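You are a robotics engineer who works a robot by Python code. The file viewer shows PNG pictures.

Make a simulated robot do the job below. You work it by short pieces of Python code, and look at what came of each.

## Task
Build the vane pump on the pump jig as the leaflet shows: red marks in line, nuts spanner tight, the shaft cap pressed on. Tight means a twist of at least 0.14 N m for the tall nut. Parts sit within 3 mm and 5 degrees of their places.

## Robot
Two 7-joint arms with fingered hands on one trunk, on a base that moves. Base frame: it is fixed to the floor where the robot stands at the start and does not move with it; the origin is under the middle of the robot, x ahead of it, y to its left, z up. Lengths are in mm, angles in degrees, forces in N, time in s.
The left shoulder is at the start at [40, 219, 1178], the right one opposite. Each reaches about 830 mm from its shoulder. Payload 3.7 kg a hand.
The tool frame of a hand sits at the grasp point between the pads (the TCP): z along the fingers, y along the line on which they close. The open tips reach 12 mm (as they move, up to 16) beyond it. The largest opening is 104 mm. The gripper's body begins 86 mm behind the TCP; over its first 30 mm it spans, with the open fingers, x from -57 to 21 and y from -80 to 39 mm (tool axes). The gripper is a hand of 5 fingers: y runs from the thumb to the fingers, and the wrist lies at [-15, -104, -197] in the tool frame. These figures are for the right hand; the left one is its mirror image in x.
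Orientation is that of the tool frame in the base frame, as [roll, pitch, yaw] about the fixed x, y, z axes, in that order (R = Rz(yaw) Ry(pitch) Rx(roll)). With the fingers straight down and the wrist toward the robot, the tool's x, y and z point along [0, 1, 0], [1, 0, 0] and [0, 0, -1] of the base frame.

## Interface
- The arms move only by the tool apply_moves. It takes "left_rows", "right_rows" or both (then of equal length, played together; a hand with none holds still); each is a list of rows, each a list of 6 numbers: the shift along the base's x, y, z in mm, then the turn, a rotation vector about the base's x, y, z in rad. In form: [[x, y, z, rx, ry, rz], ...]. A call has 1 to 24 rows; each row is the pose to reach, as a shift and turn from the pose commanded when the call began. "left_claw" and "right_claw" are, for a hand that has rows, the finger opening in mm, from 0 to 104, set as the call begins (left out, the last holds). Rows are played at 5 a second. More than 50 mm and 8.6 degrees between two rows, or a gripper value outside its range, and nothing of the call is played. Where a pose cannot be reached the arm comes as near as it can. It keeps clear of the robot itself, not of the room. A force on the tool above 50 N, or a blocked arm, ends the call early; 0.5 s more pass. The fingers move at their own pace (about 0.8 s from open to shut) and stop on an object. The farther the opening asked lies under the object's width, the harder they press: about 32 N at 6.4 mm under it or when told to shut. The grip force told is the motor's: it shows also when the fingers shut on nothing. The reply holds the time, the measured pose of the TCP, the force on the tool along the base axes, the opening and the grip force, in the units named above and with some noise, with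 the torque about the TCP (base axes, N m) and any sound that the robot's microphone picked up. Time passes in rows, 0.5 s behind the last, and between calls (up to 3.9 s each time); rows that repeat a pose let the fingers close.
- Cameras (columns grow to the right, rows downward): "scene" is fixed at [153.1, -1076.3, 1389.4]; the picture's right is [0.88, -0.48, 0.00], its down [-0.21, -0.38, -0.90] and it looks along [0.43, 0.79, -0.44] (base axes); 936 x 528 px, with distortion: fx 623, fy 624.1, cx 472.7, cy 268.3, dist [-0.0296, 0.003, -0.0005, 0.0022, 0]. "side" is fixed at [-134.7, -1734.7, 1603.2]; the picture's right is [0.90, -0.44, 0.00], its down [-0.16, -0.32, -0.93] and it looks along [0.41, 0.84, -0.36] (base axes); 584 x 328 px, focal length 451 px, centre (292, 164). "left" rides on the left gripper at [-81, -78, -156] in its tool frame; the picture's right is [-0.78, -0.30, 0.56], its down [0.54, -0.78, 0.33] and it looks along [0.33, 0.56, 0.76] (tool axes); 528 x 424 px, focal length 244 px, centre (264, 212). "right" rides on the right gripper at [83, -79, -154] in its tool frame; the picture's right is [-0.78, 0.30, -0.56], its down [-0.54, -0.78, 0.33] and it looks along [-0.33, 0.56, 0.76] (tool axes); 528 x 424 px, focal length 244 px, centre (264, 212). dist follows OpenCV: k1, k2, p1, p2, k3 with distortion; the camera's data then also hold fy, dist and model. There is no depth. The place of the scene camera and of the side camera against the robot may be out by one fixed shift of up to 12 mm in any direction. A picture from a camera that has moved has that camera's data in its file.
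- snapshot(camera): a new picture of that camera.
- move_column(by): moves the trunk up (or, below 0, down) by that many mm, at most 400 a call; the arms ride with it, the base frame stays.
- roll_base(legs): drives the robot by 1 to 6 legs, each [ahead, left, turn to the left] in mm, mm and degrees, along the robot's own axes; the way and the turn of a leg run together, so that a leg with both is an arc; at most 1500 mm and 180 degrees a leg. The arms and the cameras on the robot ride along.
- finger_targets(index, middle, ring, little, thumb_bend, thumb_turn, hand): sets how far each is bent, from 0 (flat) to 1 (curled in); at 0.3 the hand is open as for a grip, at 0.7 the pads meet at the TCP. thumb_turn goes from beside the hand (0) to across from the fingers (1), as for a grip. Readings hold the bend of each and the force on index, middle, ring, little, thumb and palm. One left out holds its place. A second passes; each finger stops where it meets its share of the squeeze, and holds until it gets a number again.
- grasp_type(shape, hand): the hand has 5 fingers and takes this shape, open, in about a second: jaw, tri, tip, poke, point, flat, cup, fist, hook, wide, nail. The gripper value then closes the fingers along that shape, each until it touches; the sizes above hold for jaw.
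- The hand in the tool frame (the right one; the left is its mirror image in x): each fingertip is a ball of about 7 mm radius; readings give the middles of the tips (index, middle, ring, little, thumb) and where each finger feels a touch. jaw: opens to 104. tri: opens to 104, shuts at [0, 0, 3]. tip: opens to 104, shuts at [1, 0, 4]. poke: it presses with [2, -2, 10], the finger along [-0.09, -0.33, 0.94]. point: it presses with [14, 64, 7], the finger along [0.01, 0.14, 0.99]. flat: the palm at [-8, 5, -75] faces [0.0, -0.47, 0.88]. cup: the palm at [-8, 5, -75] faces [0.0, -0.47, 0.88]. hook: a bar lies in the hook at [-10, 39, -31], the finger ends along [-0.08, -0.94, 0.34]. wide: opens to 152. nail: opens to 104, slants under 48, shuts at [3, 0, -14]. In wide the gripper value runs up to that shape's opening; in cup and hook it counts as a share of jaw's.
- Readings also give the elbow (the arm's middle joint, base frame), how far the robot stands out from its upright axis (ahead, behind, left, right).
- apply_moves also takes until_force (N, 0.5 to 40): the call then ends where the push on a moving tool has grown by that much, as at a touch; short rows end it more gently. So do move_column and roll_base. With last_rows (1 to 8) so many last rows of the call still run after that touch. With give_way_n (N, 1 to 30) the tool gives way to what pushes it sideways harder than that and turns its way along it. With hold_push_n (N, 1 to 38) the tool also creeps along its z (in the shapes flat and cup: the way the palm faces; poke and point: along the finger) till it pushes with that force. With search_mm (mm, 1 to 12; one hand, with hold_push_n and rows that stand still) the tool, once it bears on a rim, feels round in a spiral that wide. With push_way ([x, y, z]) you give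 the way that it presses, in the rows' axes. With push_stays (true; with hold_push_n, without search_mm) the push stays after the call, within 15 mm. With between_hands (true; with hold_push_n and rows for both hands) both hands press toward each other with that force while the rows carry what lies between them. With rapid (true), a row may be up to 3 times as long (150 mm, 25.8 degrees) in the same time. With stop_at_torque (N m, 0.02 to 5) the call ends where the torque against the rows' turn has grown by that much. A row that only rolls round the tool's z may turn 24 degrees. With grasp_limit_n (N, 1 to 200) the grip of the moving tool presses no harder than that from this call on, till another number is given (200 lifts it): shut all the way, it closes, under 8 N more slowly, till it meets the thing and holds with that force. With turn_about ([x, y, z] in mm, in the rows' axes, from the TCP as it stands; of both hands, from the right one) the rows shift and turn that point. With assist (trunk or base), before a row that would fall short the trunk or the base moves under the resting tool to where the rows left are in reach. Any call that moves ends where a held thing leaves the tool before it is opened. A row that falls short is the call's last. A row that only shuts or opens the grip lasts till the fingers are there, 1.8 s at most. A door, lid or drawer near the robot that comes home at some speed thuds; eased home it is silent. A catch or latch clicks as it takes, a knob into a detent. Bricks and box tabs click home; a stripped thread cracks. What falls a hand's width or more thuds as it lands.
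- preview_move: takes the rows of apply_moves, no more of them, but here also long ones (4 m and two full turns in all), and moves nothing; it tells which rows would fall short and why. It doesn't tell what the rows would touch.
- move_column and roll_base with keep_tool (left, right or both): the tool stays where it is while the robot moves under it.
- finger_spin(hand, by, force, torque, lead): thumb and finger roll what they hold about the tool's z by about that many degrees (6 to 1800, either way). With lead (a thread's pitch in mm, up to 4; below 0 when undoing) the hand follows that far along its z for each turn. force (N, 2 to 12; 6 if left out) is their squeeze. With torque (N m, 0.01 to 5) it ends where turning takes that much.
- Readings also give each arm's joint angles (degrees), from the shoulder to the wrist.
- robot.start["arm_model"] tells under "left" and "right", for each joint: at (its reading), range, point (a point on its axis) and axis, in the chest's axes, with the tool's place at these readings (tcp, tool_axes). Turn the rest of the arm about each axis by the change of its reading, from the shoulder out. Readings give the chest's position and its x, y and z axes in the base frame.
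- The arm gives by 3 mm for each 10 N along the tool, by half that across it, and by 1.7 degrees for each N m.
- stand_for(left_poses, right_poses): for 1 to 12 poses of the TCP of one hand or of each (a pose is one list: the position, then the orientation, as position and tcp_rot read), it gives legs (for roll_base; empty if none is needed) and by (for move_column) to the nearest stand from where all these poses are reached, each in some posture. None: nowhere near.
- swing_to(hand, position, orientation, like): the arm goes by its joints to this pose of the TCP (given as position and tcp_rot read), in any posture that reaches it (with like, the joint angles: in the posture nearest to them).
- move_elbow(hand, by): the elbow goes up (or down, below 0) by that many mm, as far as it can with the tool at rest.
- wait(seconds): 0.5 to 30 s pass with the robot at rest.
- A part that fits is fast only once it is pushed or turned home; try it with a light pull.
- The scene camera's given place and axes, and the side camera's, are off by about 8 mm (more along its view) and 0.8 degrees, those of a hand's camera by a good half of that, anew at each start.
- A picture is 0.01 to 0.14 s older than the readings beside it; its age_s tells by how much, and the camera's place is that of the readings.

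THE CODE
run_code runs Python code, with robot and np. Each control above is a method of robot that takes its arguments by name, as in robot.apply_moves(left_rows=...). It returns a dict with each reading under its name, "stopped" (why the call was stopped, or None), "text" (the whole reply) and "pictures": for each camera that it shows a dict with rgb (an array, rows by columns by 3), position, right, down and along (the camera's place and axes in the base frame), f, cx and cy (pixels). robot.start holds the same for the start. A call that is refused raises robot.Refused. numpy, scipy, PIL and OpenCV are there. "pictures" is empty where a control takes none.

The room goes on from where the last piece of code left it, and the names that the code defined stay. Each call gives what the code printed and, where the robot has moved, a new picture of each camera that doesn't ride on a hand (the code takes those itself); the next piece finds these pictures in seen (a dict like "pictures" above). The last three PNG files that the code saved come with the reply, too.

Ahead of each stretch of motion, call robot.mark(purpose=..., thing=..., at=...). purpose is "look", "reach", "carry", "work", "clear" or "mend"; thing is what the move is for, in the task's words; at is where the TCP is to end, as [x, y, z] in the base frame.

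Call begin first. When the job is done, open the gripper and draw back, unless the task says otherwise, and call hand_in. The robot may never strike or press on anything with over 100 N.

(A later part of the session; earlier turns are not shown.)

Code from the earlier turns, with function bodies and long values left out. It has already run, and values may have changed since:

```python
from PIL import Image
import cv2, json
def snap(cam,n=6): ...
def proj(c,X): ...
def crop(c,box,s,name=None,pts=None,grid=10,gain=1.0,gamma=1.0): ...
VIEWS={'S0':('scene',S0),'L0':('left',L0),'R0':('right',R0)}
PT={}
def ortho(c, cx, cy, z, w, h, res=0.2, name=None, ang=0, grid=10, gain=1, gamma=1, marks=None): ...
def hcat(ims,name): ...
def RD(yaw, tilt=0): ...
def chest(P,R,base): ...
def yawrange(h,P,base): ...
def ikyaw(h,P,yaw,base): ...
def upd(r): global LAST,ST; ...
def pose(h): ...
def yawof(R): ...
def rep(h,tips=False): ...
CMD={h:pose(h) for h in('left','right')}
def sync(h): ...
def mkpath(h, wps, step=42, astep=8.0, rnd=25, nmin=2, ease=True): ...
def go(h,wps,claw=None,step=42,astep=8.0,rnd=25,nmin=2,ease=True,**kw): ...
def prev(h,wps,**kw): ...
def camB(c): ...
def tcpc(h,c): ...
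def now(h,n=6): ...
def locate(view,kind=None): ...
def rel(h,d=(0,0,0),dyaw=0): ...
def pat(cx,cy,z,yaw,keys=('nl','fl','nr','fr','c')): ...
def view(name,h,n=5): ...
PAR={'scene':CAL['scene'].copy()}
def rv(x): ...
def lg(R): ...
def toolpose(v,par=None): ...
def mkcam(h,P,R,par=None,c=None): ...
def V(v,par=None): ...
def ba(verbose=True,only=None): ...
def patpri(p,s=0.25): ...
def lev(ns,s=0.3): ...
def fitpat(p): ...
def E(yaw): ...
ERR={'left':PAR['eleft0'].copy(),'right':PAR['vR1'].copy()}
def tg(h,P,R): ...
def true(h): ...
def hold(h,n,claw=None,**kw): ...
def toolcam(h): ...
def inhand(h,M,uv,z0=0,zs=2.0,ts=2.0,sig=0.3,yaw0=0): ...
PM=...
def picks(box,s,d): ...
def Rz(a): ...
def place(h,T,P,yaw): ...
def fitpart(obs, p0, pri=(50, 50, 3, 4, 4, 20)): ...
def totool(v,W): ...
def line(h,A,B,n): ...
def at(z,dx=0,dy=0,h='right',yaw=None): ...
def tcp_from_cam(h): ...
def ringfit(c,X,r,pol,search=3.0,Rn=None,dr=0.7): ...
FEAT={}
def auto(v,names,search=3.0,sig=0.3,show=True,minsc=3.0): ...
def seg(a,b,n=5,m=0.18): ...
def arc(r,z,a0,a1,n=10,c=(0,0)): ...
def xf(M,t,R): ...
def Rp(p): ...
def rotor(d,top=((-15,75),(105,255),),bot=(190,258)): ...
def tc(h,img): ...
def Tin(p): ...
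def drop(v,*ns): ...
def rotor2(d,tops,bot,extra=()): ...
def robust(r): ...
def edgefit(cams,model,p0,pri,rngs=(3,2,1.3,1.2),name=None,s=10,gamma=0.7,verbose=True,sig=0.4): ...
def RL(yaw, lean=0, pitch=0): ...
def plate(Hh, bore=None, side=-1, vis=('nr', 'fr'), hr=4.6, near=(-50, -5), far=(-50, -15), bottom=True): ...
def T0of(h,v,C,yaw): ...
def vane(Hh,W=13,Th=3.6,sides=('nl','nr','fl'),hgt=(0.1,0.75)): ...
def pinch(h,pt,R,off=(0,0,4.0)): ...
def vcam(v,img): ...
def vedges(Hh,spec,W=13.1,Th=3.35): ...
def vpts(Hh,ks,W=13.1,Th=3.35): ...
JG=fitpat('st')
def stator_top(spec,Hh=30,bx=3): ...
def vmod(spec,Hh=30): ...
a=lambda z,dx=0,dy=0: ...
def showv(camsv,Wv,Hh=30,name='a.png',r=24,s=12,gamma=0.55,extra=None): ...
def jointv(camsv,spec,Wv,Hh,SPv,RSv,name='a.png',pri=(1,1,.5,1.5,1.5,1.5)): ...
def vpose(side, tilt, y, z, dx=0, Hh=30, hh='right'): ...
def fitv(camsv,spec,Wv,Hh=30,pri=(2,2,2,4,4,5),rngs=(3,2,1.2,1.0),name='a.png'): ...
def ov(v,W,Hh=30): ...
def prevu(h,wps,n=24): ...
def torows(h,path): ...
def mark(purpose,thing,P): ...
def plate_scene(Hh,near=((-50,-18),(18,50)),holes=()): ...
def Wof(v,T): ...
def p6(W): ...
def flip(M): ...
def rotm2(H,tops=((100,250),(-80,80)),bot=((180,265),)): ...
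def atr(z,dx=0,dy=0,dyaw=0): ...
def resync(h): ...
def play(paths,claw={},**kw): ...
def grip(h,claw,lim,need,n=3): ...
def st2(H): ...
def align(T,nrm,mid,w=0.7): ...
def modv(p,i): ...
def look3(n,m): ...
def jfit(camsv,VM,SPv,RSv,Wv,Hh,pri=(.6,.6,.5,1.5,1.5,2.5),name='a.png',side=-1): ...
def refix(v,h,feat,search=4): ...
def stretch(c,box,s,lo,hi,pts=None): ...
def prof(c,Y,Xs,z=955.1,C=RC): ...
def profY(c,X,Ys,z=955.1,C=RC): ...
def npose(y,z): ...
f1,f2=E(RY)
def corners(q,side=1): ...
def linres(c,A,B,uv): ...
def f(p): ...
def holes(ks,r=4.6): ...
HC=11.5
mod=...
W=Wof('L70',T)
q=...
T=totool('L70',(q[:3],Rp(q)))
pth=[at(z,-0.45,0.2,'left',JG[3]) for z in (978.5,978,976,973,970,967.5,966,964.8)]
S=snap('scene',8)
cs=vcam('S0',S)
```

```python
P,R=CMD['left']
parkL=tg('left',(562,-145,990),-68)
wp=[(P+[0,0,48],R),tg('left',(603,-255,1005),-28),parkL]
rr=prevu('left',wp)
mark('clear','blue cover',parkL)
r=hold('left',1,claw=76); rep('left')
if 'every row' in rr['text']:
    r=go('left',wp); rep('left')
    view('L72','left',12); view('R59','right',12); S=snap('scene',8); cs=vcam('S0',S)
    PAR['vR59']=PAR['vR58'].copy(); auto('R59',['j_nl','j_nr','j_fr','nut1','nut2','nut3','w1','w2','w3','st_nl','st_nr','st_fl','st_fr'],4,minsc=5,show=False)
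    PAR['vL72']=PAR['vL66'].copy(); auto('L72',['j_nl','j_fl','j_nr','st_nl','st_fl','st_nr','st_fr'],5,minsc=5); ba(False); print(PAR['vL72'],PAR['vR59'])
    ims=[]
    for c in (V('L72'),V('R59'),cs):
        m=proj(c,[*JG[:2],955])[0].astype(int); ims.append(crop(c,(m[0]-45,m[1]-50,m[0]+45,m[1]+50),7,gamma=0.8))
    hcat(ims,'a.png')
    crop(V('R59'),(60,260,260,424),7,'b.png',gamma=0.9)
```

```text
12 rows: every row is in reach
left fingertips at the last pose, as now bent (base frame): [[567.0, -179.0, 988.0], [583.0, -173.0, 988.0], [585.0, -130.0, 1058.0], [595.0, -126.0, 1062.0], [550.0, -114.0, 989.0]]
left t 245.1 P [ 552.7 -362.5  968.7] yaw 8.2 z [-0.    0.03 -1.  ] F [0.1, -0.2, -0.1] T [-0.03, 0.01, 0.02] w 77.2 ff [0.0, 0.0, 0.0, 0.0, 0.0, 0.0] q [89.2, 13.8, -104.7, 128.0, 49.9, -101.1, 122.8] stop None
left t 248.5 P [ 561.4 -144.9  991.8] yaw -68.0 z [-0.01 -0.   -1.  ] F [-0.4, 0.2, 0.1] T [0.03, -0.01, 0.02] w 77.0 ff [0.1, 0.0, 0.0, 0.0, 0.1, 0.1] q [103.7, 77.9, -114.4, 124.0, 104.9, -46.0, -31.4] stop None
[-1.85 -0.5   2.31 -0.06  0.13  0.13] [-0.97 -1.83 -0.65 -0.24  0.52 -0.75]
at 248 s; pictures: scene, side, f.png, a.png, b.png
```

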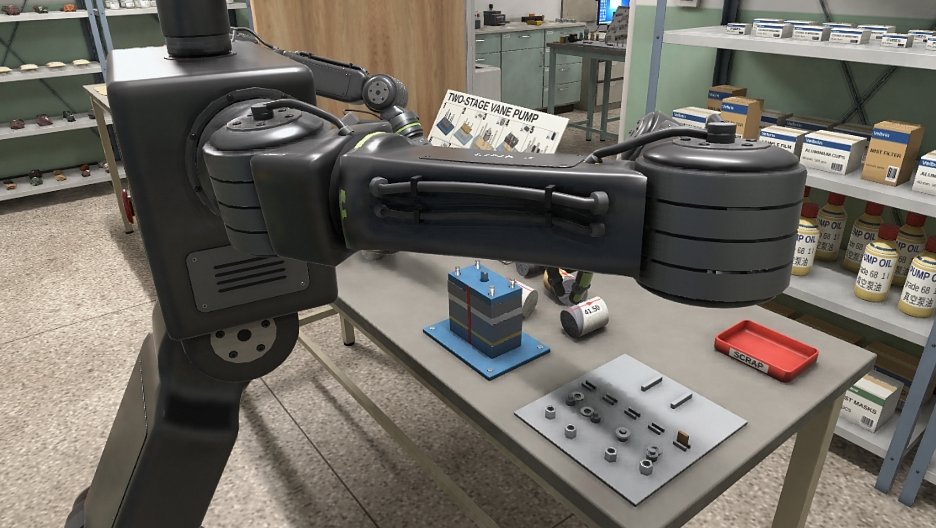

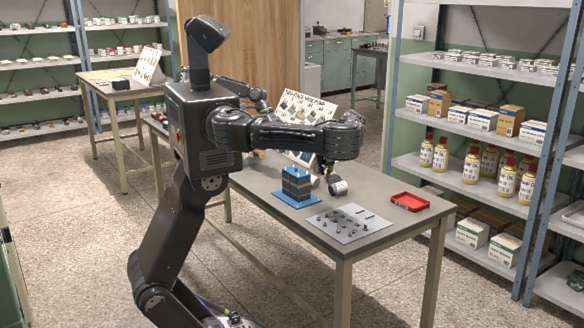

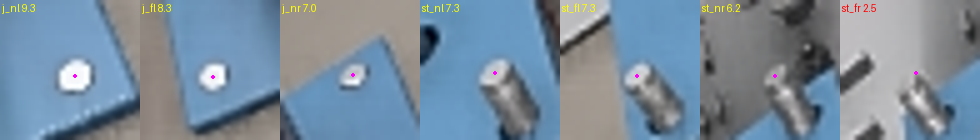

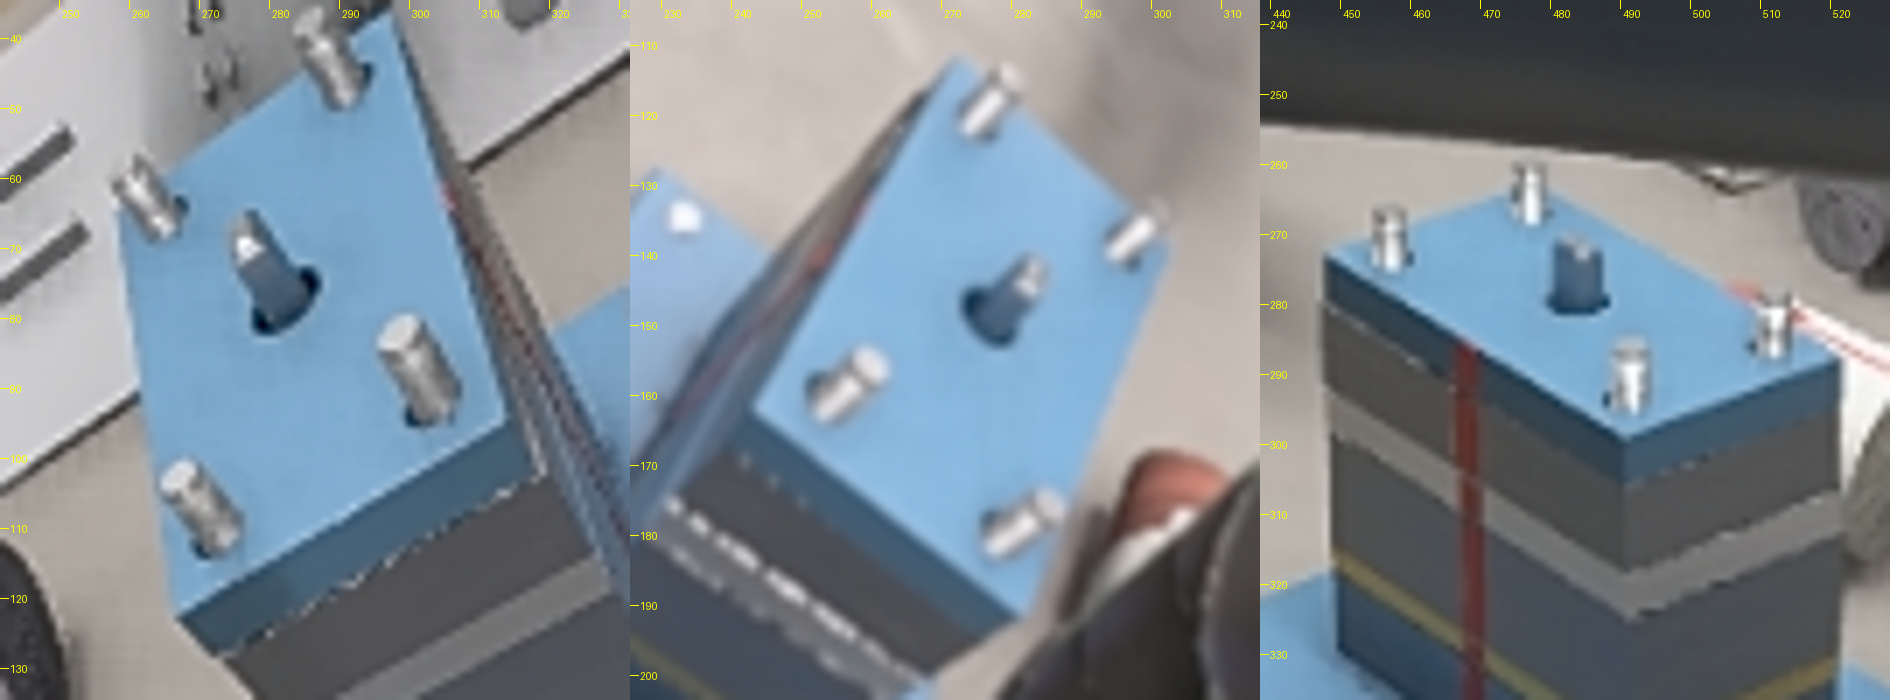

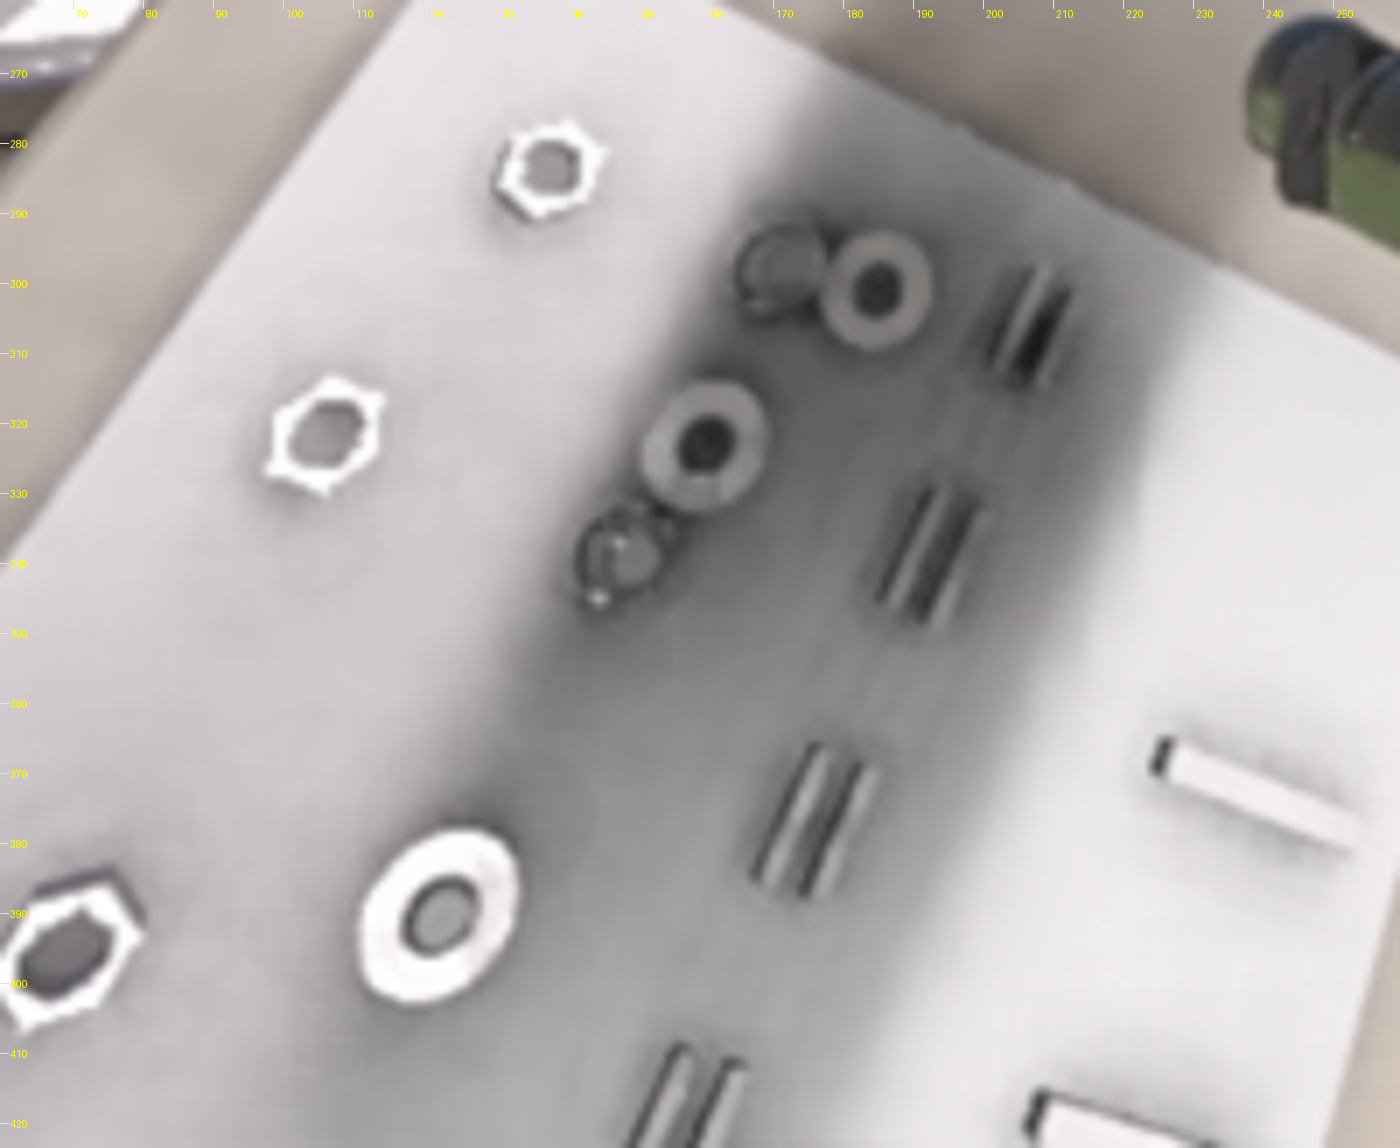

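```python
CL=np.vstack([seg((-29,52.5,0),(29,52.5,0),10,.08),seg((-29,50,0),(-29,-50,0),12,.05),seg((29,50,0),(29,-30,0),8,.05)])
CR=np.vstack([seg((-29,-52.5,0),(29,-52.5,0),10,.08),seg((-29,50,0),(-29,-50,0),12,.05),seg((29,30,0),(29,-30,0),8,.05),seg((-12,52.5,0),(12,52.5,0),4,.05)])
CS=np.vstack([seg((-29,-52.5,0),(29,-52.5,0),10,.08),seg((-29,50,0),(-29,-50,0),12,.05),seg((29,30,0),(29,-25,0),8,.05)])
CV=edgefit([V('L72'),V('R59'),cs],lambda p,i:xf([CL,CR,CS][i],p[:3],Rz(p[3])),[*JG[:2],966.5,JG[3]],[.7,.7,2,.7])
c=V('R59'); ortho(c,570,-610,876.9,160,110,0.11,'a.png')
def hexm(af,z=0):
    r=af/np.sqrt(3); a=np.radians(np.arange(7)*60+30); P=np.stack([r*np.cos(a),r*np.sin(a),0*a+z],1)
    return np.vstack([seg(P[i],P[i+1],4,.22) for i in range(6)])
# leaflet views
TL,TR=PT['lf_tl'],PT['lf_tr']; BR=np.array([731,-135,862.]); ex=(TR-TL); ey=BR-TR
best=[]
for v in VIEWS:
    if v=='S0' or 'v'+v not in PAR: continue
    cc=V(v); X=TL+0.3*ex+0.85*ey; u=proj(cc,X)[0]
    if (X-cc['position'])@cc['along']>0 and 10<u[0]<518 and 10<u[1]<414: best.append((round(np.linalg.norm(X-cc['position'])),v,u.round()))
print(sorted(best,key=lambda b:b[0])[:12])
```

```text
edgefit [ 554.47 -359.4   967.41    8.29] 
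   sd [0.09 0.14 0.11 0.16] rms px 0.25
[(474, 'L3', array([130., 127.])), (474, 'L45', array([114., 211.])), (476, 'L44', array([118., 211.])), (490, 'L4', array([156., 143.])), (496, 'L1', array([160., 149.])), (504, 'L68', array([100., 213.])), (507, 'L67', array([ 99., 196.])), (576, 'L7', array([ 71., 287.])), (614, 'L0', array([221., 209.])), (645, 'L5', array([122., 263.])), (692, 'L42', array([ 74., 375.])), (694, 'L10', array([ 73., 373.]))]
at 248 s; pictures: a.png
```

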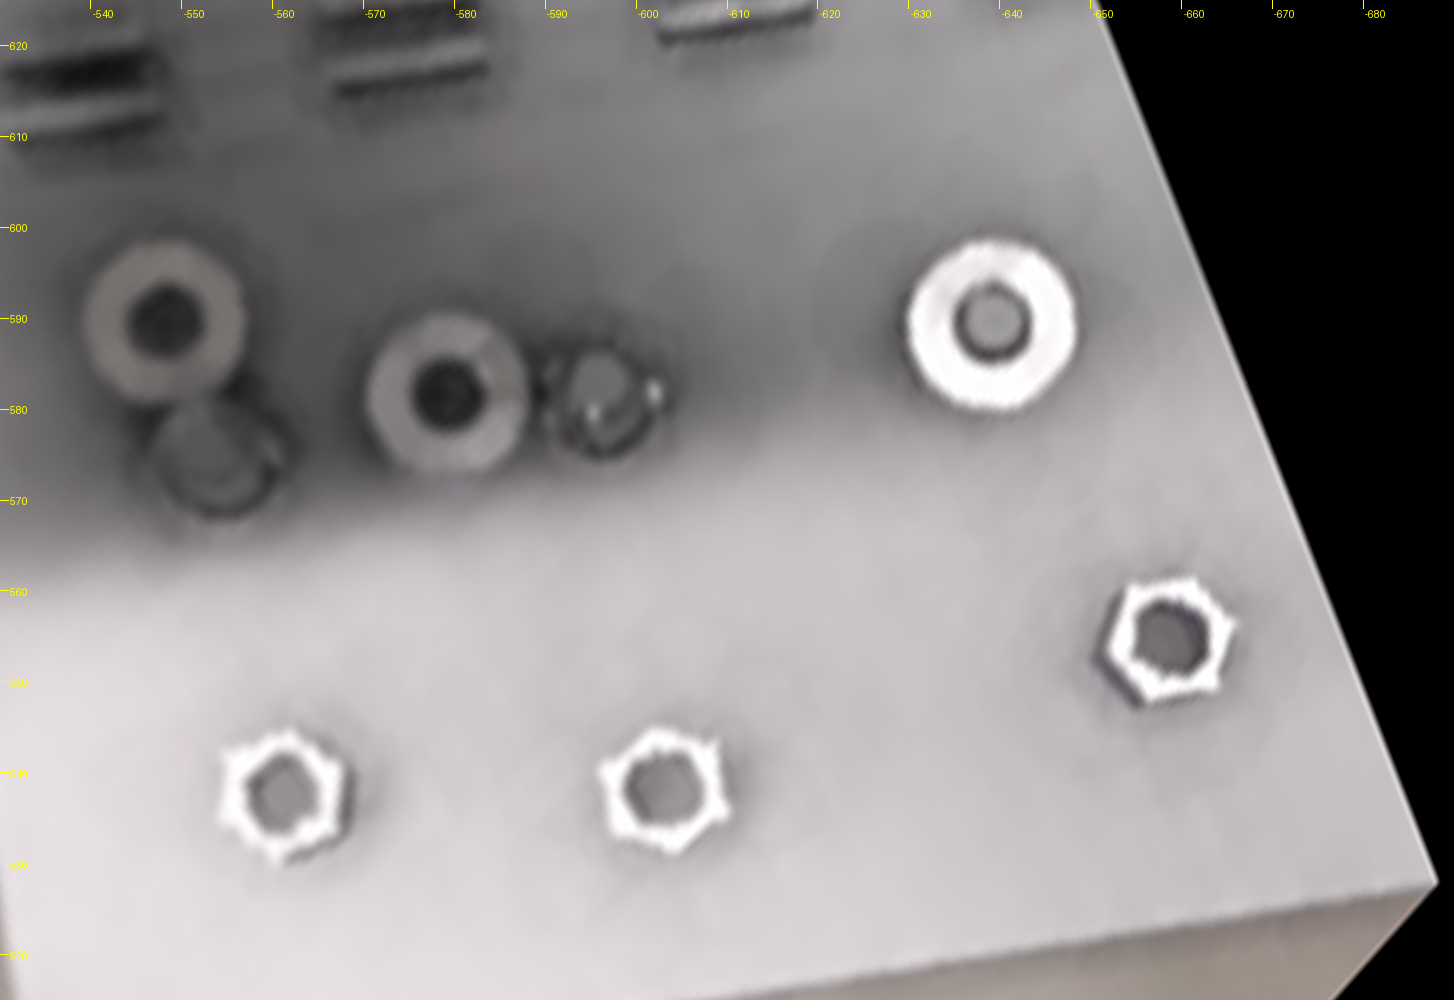

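```python
def leaf(v,u0=0,u1=1,v0=0,v1=1,res=0.3):
    c=V(v); W=int(np.linalg.norm(ex)*(u1-u0)/res); H=int(np.linalg.norm(ey)*(v1-v0)/res)
    uu,vv=np.meshgrid(np.linspace(u0,u1,W),np.linspace(v0,v1,H)); X=TL+uu[...,None]*ex+vv[...,None]*ey
    p=proj(c,X.reshape(-1,3)).reshape(H,W,2).astype(np.float32)
    return Image.fromarray(np.clip(cv2.remap(c['rgb'].astype(np.float32),p[...,0],p[...,1],cv2.INTER_CUBIC),0,255).astype(np.uint8))
leaf('L3').save('a.png'); leaf('L44',0,1,0.4,1.03,0.25).save('b.png')
```

```text
at 248 s; pictures: a.png, b.png
```

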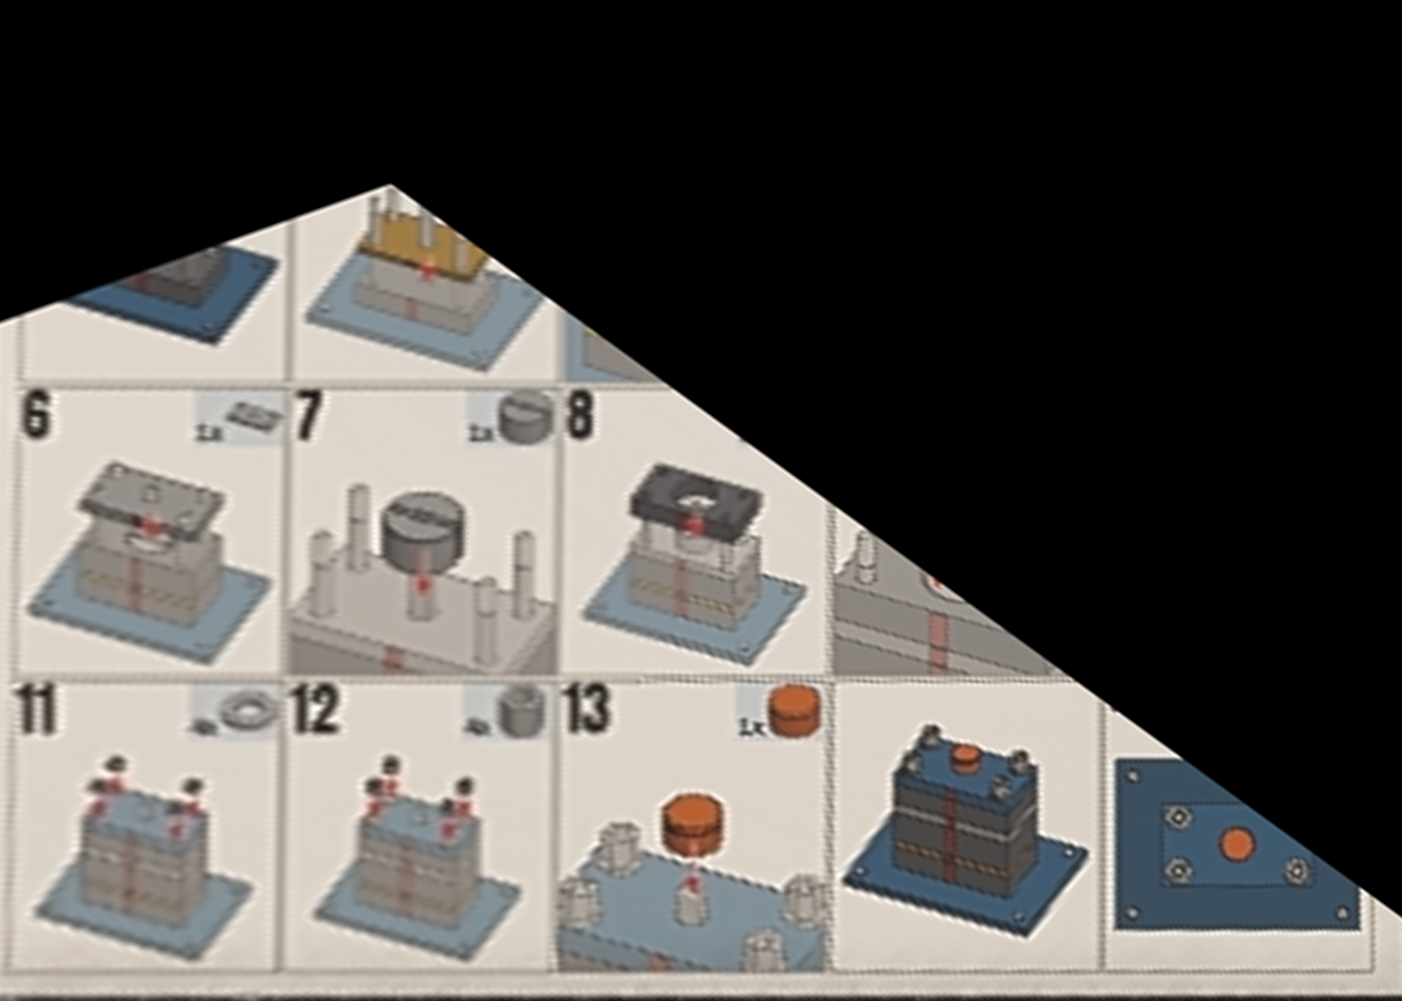

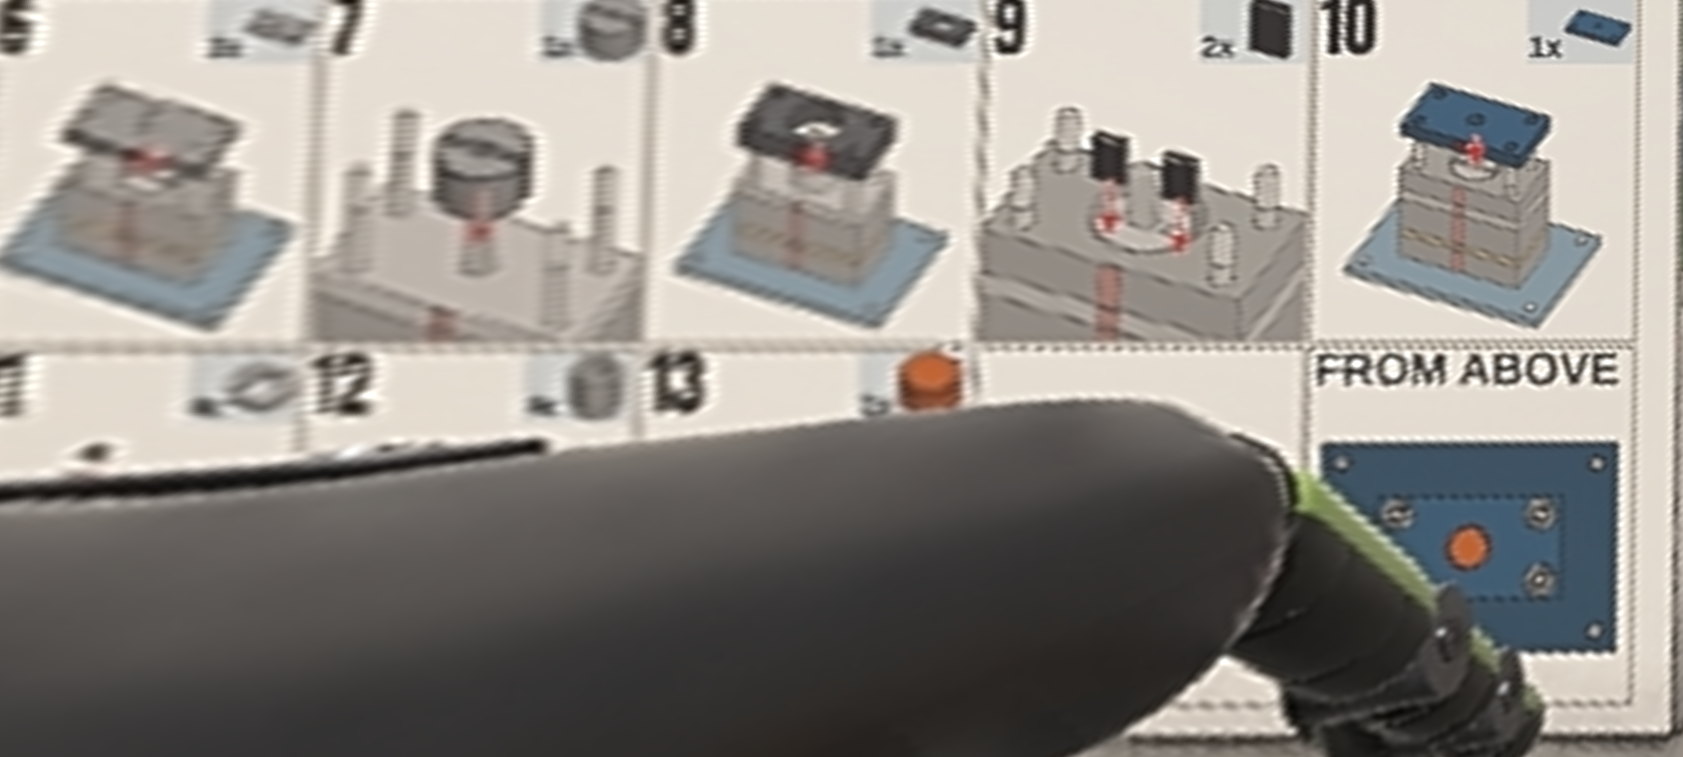

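```python
rep('right',True); rep('left',True); print(ERR, PAR['vR59'], PAR['vL72'])
S=snap('scene',6); R_=snap('right',6); L_=snap('left',6)
crop(S,(0,0,936,528),1.5,'a.png',grid=50)
hcat([crop(R_,(0,0,528,424),1.6,grid=50),crop(L_,(0,0,528,424),1.6,grid=50)],'b.png')
print({k:np.round(v,1) for k,v in PT.items()})
print(FEAT)
print(list(VIEWS))
```

```text
right t 248.5 P [ 584.2 -520.2 1013.8] yaw 100.0 z [-0.   -0.01 -1.  ] F [-0.6, 0.7, -0.1] T [-0.01, 0.01, 0.0] w 10.3 ff [0.0, 0.1, 0.0, 0.2, 0.0, 0.0] q [95.6, 55.4, -101.0, 110.8, 120.0, -59.2, -54.8] stop None
  tips [[1.4, 12.0, 3.9], [-9.9, -3.9, -46.4], [-24.9, -6.9, -55.9], [-35.8, -7.7, -62.3], [0.0, -12.7, 3.3]] bend [0.65, 0.93, 0.95, 0.96, 0.66, 1.0]
left t 248.5 P [ 561.4 -144.9  991.8] yaw -68.0 z [-0.01 -0.   -1.  ] F [-0.4, 0.2, 0.1] T [0.03, -0.01, 0.02] w 77.0 ff [0.1, 0.0, 0.0, 0.0, 0.1, 0.1] q [103.7, 77.9, -114.4, 124.0, 104.9, -46.0, -31.4] stop None
  tips [[-9.2, 45.4, 5.0], [8.0, 45.5, 3.7], [25.3, -7.1, -56.1], [37.7, -8.8, -60.7], [0.4, -45.9, 2.2]] bend [0.41, 0.4, 0.95, 0.96, 0.4, 0.99]
{'left': array([-1.72,  0.  ,  0.62,  0.09, -0.12,  0.17]), 'right': array([-0.41, -1.83,  0.76,  0.45,  0.34, -0.82])} [-0.97 -1.83 -0.65 -0.24  0.52 -0.75] [-1.85 -0.5   2.31 -0.06  0.13  0.13]
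{'cov_c': array([ 528.9, -158.5,  872.6]), 'cov_fl': array([ 537.7, -114.5,  873. ]), 'cov_fr': array([ 556.3, -194.1,  872.9]), 'cov_nl': array([ 501.6, -122.7,  872.4]), 'cov_nr': array([ 520.1, -202.6,  872.3]), 'j_fl': array([ 589.9, -280. ,  869.8]), 'j_fr': array([ 613.3, -424.1,  869.8]), 'j_nl': array([ 495.4, -295.3,  869.9]), 'j_nr': array([ 518.7, -439.3,  869.9]), 'lf_tl': array([ 825.8,  299.4, 1125. ]), 'lf_tr': array([ 873.9, -118.6, 1125.9]), 'mat_fl': array([ 717.8, -495.4,  864.5]), 'mat_nl': array([ 501.9, -531.1,  864.5]), 'mid_c': array([ 830.6, -448. ,  871.2]), 'mid_fl': array([ 841.3, -404.3,  871.4]), 'mid_nl': array([ 804.6, -411.3,  871.2]), 'nut1': array([ 537.7, -561. ,  877.4]), 'nut2': array([ 538.2, -603.1,  877.4]), 'nut3': array([ 554.8, -658.9,  877.4]), 'r1': array([448.3, -58.8, 890.3]), 'r2': array([519.3, -52. , 879.9]), 's1_a': array([ 902.3, -229.2,  891. ]), 's1_b': array([ 929.6, -255.9,  891.1]), 's1_d': array([ 845.3, -287.6,  891. ]), 's1_e': array([ 872.4, -314. ,  891. ]), 's2_fl': array([ 631.9, -112.4,  881. ]), 's2_fr': array([ 670.2, -184.9,  880.7]), 's2_nl': array([ 599.1, -129.7,  880.4]), 's2_nr': array([ 637.2, -202.2,  880.4]), 'shaft': array([ 554.3, -359.7,  982.6]), 'st_fl': array([ 566.5, -316.3,  980.5]), 'st_fr': array([ 579.5, -397.2,  980.7]), 'st_nl': array([ 529.1, -322.4,  980.6]), 'st_nr': array([ 542.2, -403.3,  980.6]), 'br_c': array([ 685.5, -621.3,  879.4]), 'br_fl': array([ 693.8, -577.5,  880.4]), 'br_fr': array([ 710.2, -657.8,  879.9]), 'br_nl': array([ 658.6, -584.6,  879.6]), 'mid_fr': array([ 856.5, -484.9,  871.2]), 'mid_nr': array([ 819.9, -491.8,  871.1]), 'p1': array([ 575.7, -552.4,  877.5]), 'p2': array([ 582.3, -595.6,  877.1]), 'p4': array([ 596.7, -682. ,  877.4]), 'v1': array([ 618.9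, -536.1,  894.8]), 'v2': array([ 624.8, -573.1,  895.2]), 'v3': array([ 630.7, -610.1,  884.6]), 'v5': array([ 642.5, -683.5,  884.9]), 'w1': array([ 591.5, -546.4,  867.6]), 'w2': array([ 583.4, -578.6,  867.8]), 'w3': array([ 589.6, -639.4,  875.3]), 'w4': array([ 609.4, -674.7,  867.5]), 'mat_nr': array([ 533.5, -726.7,  864.7]), 'nut4': array([ 576.2, -694.6,  877.5])}
{'j_nl': (4.1, 1), 'j_fl': (4.1, 1), 'j_nr': (4.1, 1), 'j_fr': (4.1, 1), 'st_nl': (3.2, 1), 'st_fl': (3.2, 1), 'st_nr': (3.2, 1), 'st_fr': (3.2, 1), 'cov_nl': (4.5, -1), 'cov_fl': (4.5, -1), 'cov_nr': (4.5, -1), 'cov_fr': (4.5, -1), 's2_nl': (4.5, -1), 's2_fl': (4.5, -1), 's2_nr': (4.5, -1), 's2_fr': (4.5, -1), 'mid_nl': (4.6, 0), 'mid_fl': (4.6, 0), 'mid_nr': (4.6, 0), 'mid_fr': (4.6, 0), 's1_a': (4.5, -1), 's1_b': (4.5, -1), 's1_d': (4.5, -1), 's1_e': (4.5, -1), 'cov_c': (6.4, -1), 'mid_c': (6.4, 0), 'w1': (9.0, 0), 'w2': (9.0, 0), 'w3': (9.0, 0), 'w4': (9.0, 0), 'nut1': (3.6, -1), 'nut2': (3.6, -1), 'nut3': (3.6, -1), 'nut4': (3.6, -1)}
['S0', 'L0', 'R0', 'L1', 'L3', 'R1', 'R2', 'R3', 'R4', 'R5', 'R6', 'R7', 'L5', 'L4', 'L6', 'L7', 'L8', 'L9', 'L10', 'L11', 'L12', 'L13', 'L14', 'L15', 'L16', 'L17', 'L18', 'L19', 'L20', 'R8', 'L21', 'R9', 'R10', 'R11', 'R12', 'L22', 'R13', 'L23', 'R14', 'L24', 'R15', 'L25', 'R16', 'L26', 'R17', 'L27', 'R18', 'R19', 'R20', 'L30', 'R21', 'L31', 'R22', 'L32', 'R23', 'R24', 'R25', 'R26', 'R27', 'R28', 'L38', 'R29', 'L39', 'L40', 'L41', 'R30', 'L42', 'L43', 'R31', 'L44', 'R32', 'L45', 'L46', 'R33', 'L47', 'R34', 'L48', 'R35', 'R36', 'R37', 'R38', 'L49', 'R39', 'L50', 'R40', 'L51', 'R41', 'L52', 'R42', 'L53', 'R43', 'L54', 'R44', 'L55', 'R45', 'L56', 'R46', 'L57', 'R47', 'L58', 'R48', 'L59', 'L60', 'R49', 'R50', 'R51', 'R52', 'L62', 'R53', 'L63', 'R54', 'L64', 'R55', 'L65',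 'L66', 'R56', 'L67', 'L68', 'L69', 'R57', 'L70', 'R58', 'L71', 'L72', 'R59']
at 248 s; pictures: a.png, b.png
```

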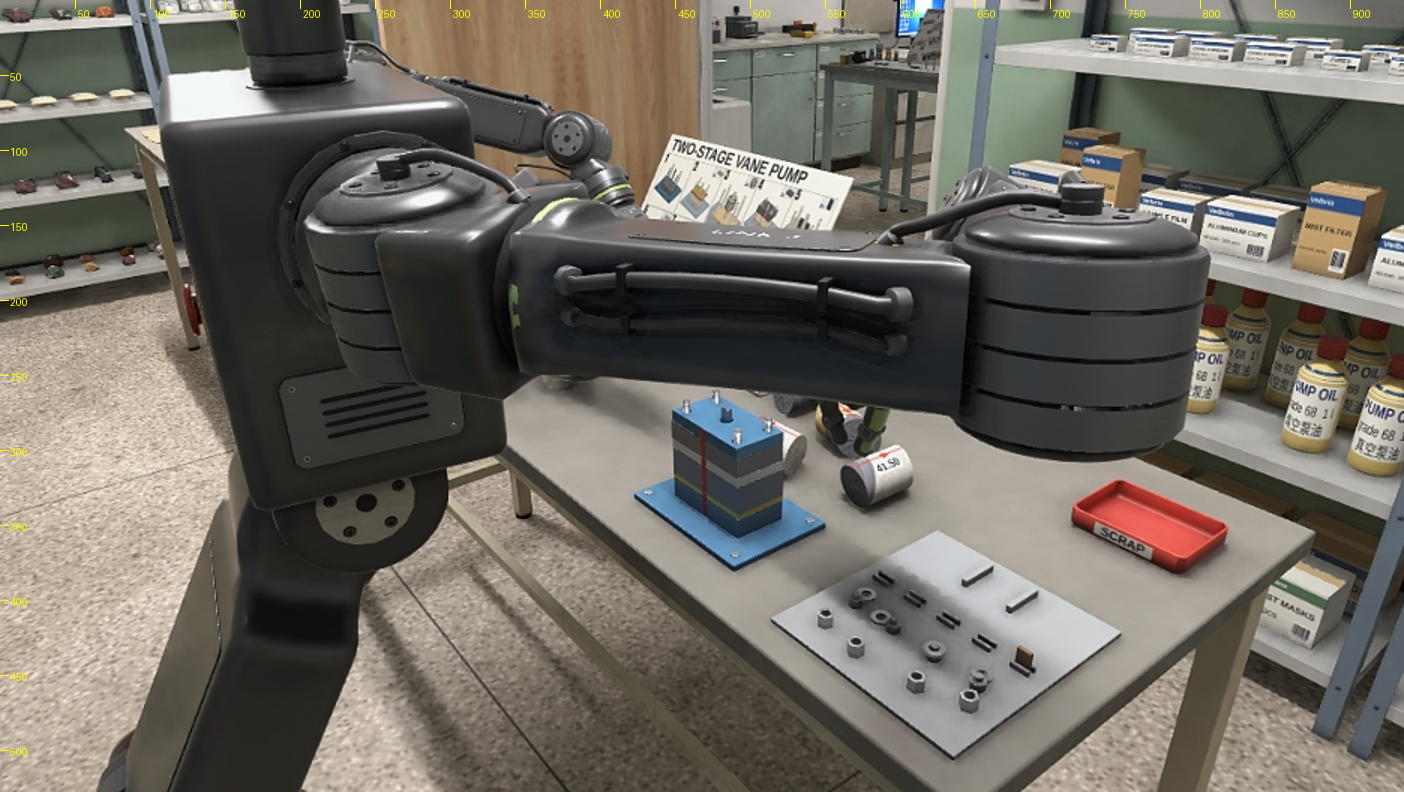

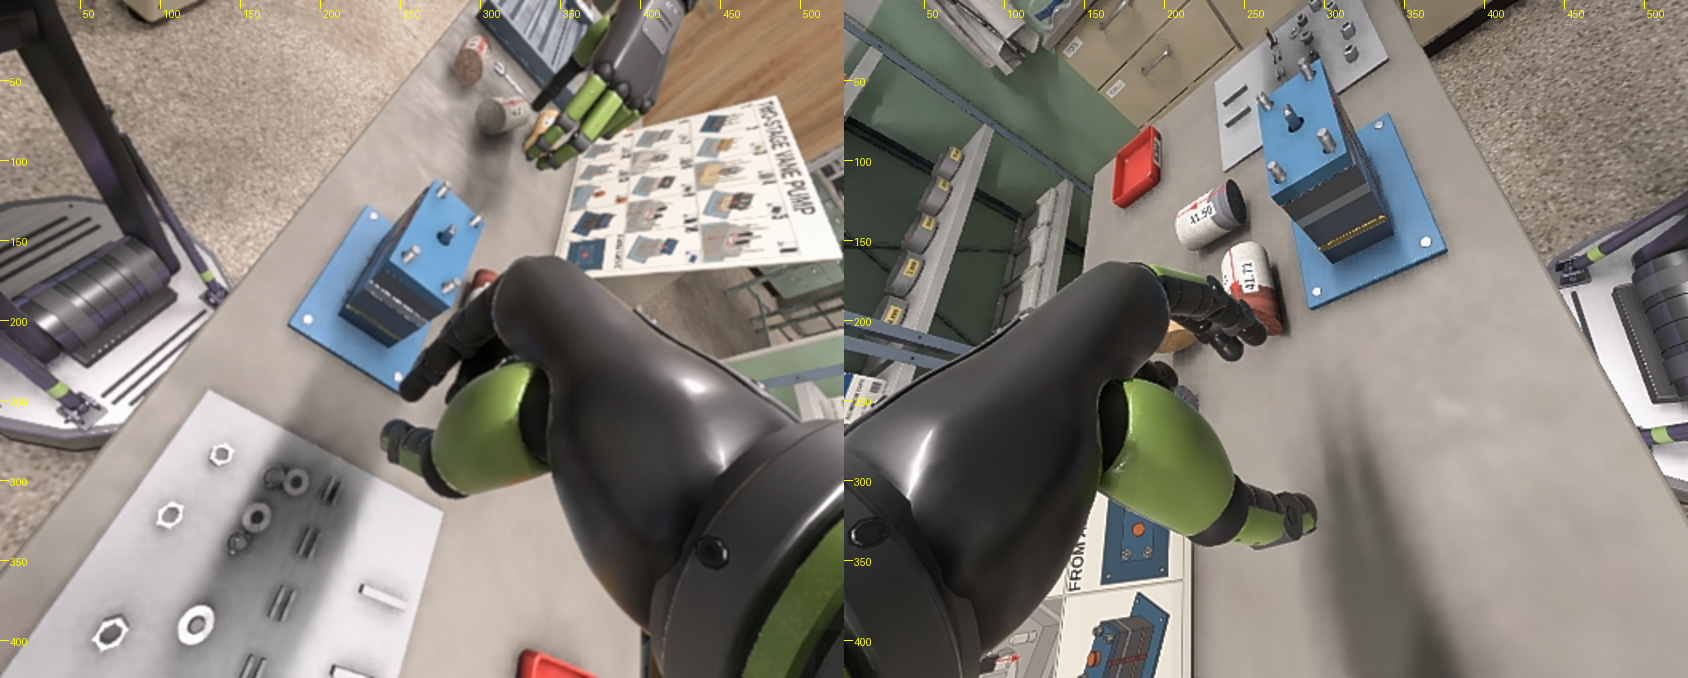

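```python
ERR['right']=PAR['vR59'].copy()
cS=vcam('S0',S); cR=vcam('R59',R_)
hcat([crop(cS,(535,370,675,490),7,grid=20,gamma=0.8),crop(cR,(120,265,230,424),5.3,grid=20,gamma=0.8)],'a.png')
mk=[(*PT[k][:2],9) for k in ['w1','w2','w4']]
hcat([ortho(cR,580,-610,866.5,200,130,0.22,marks=mk,gamma=0.8),ortho(cS,580,-610,866.5,200,130,0.22,marks=mk,gamma=0.8)],'b.png')
```

```text
at 248 s; pictures: a.png, b.png
```

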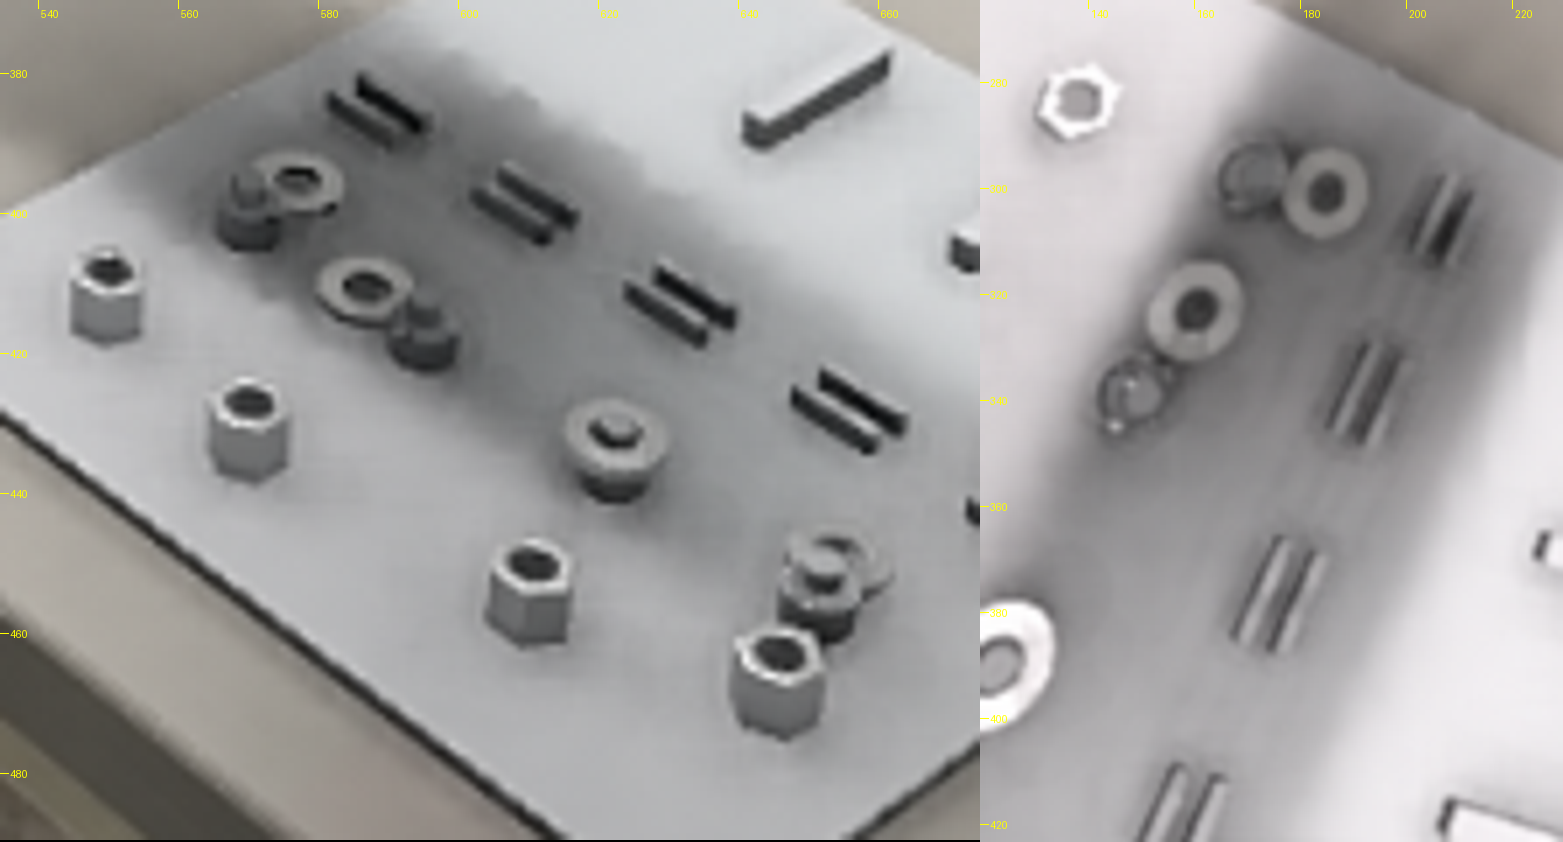

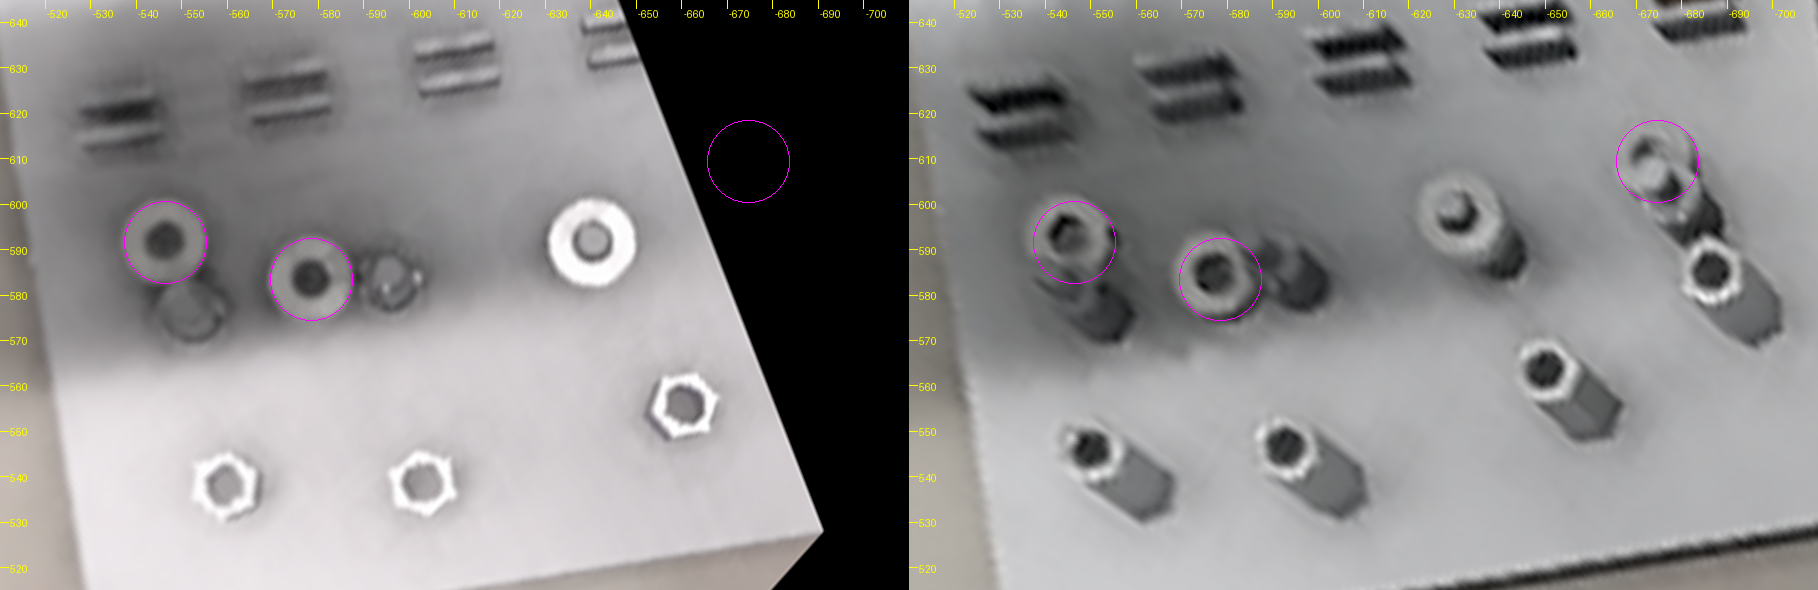

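```python
h='right'
W1=np.array([PT['w1'][0],PT['w1'][1],864.0])
mark('reach','washer',(*W1[:2],858))
upd(robot.grasp_type(shape='nail',hand='right')); rep(h,True)
Rw=RD(110)
go(h,[pinch(h,(W1[0],W1[1],905),Rw,(3,0,0))],claw=28,grasp_limit_n=5); rep(h,True)
view('R60','right',8); auto('R60',['w1','w2','w3','nut1','nut2','nut3','j_nr','j_nl'],4); ba(False); print(PAR['vR60'])
c=V('R60'); crop(c,(0,0,528,424),2.2,'a.png',grid=50)
```

```text
right t 249.4 P [ 584.3 -520.3 1013.7] yaw 100.0 z [-0.   -0.01 -1.  ] F [-0.1, -0.6, 0.1] T [0.03, -0.02, -0.03] w 93.6 ff [0.1, 0.0, 0.1, 0.1, 0.0, 0.0] q [95.6, 55.5, -101.0, 110.8, 120.1, -59.2, -54.8] stop None
  tips [[-0.4, 55.7, 3.6], [-9.9, -3.9, -46.4], [-24.9, -6.9, -55.9], [-35.8, -7.7, -62.3], [-0.1, -59.0, 2.6]] bend [0.32, 0.93, 0.95, 0.96, 0.35, 0.98]
right t 250.8 P [ 593.2 -545.   907.2] yaw 109.9 z [-0. -0. -1.] F [-0.5, 0.5, 1.0] T [-0.01, 0.01, 0.02] w 34.6 ff [0.1, 0.0, 0.0, 0.0, 0.0, 0.0] q [81.1, 52.4, -102.4, 99.2, 119.1, -58.2, -77.7] stop None
  tips [[2.2, 23.2, -14.4], [-9.4, -3.2, -48.2], [-25.3, -6.9, -55.0], [-37.4, -7.8, -61.9], [2.3, -23.3, -14.3]] bend [0.7, 0.93, 0.95, 0.96, 0.45, 1.0]
[-1.6  -2.1   1.04 -0.32  0.47 -0.82]
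at 251 s; pictures: scene, side, f.png, a.png
```

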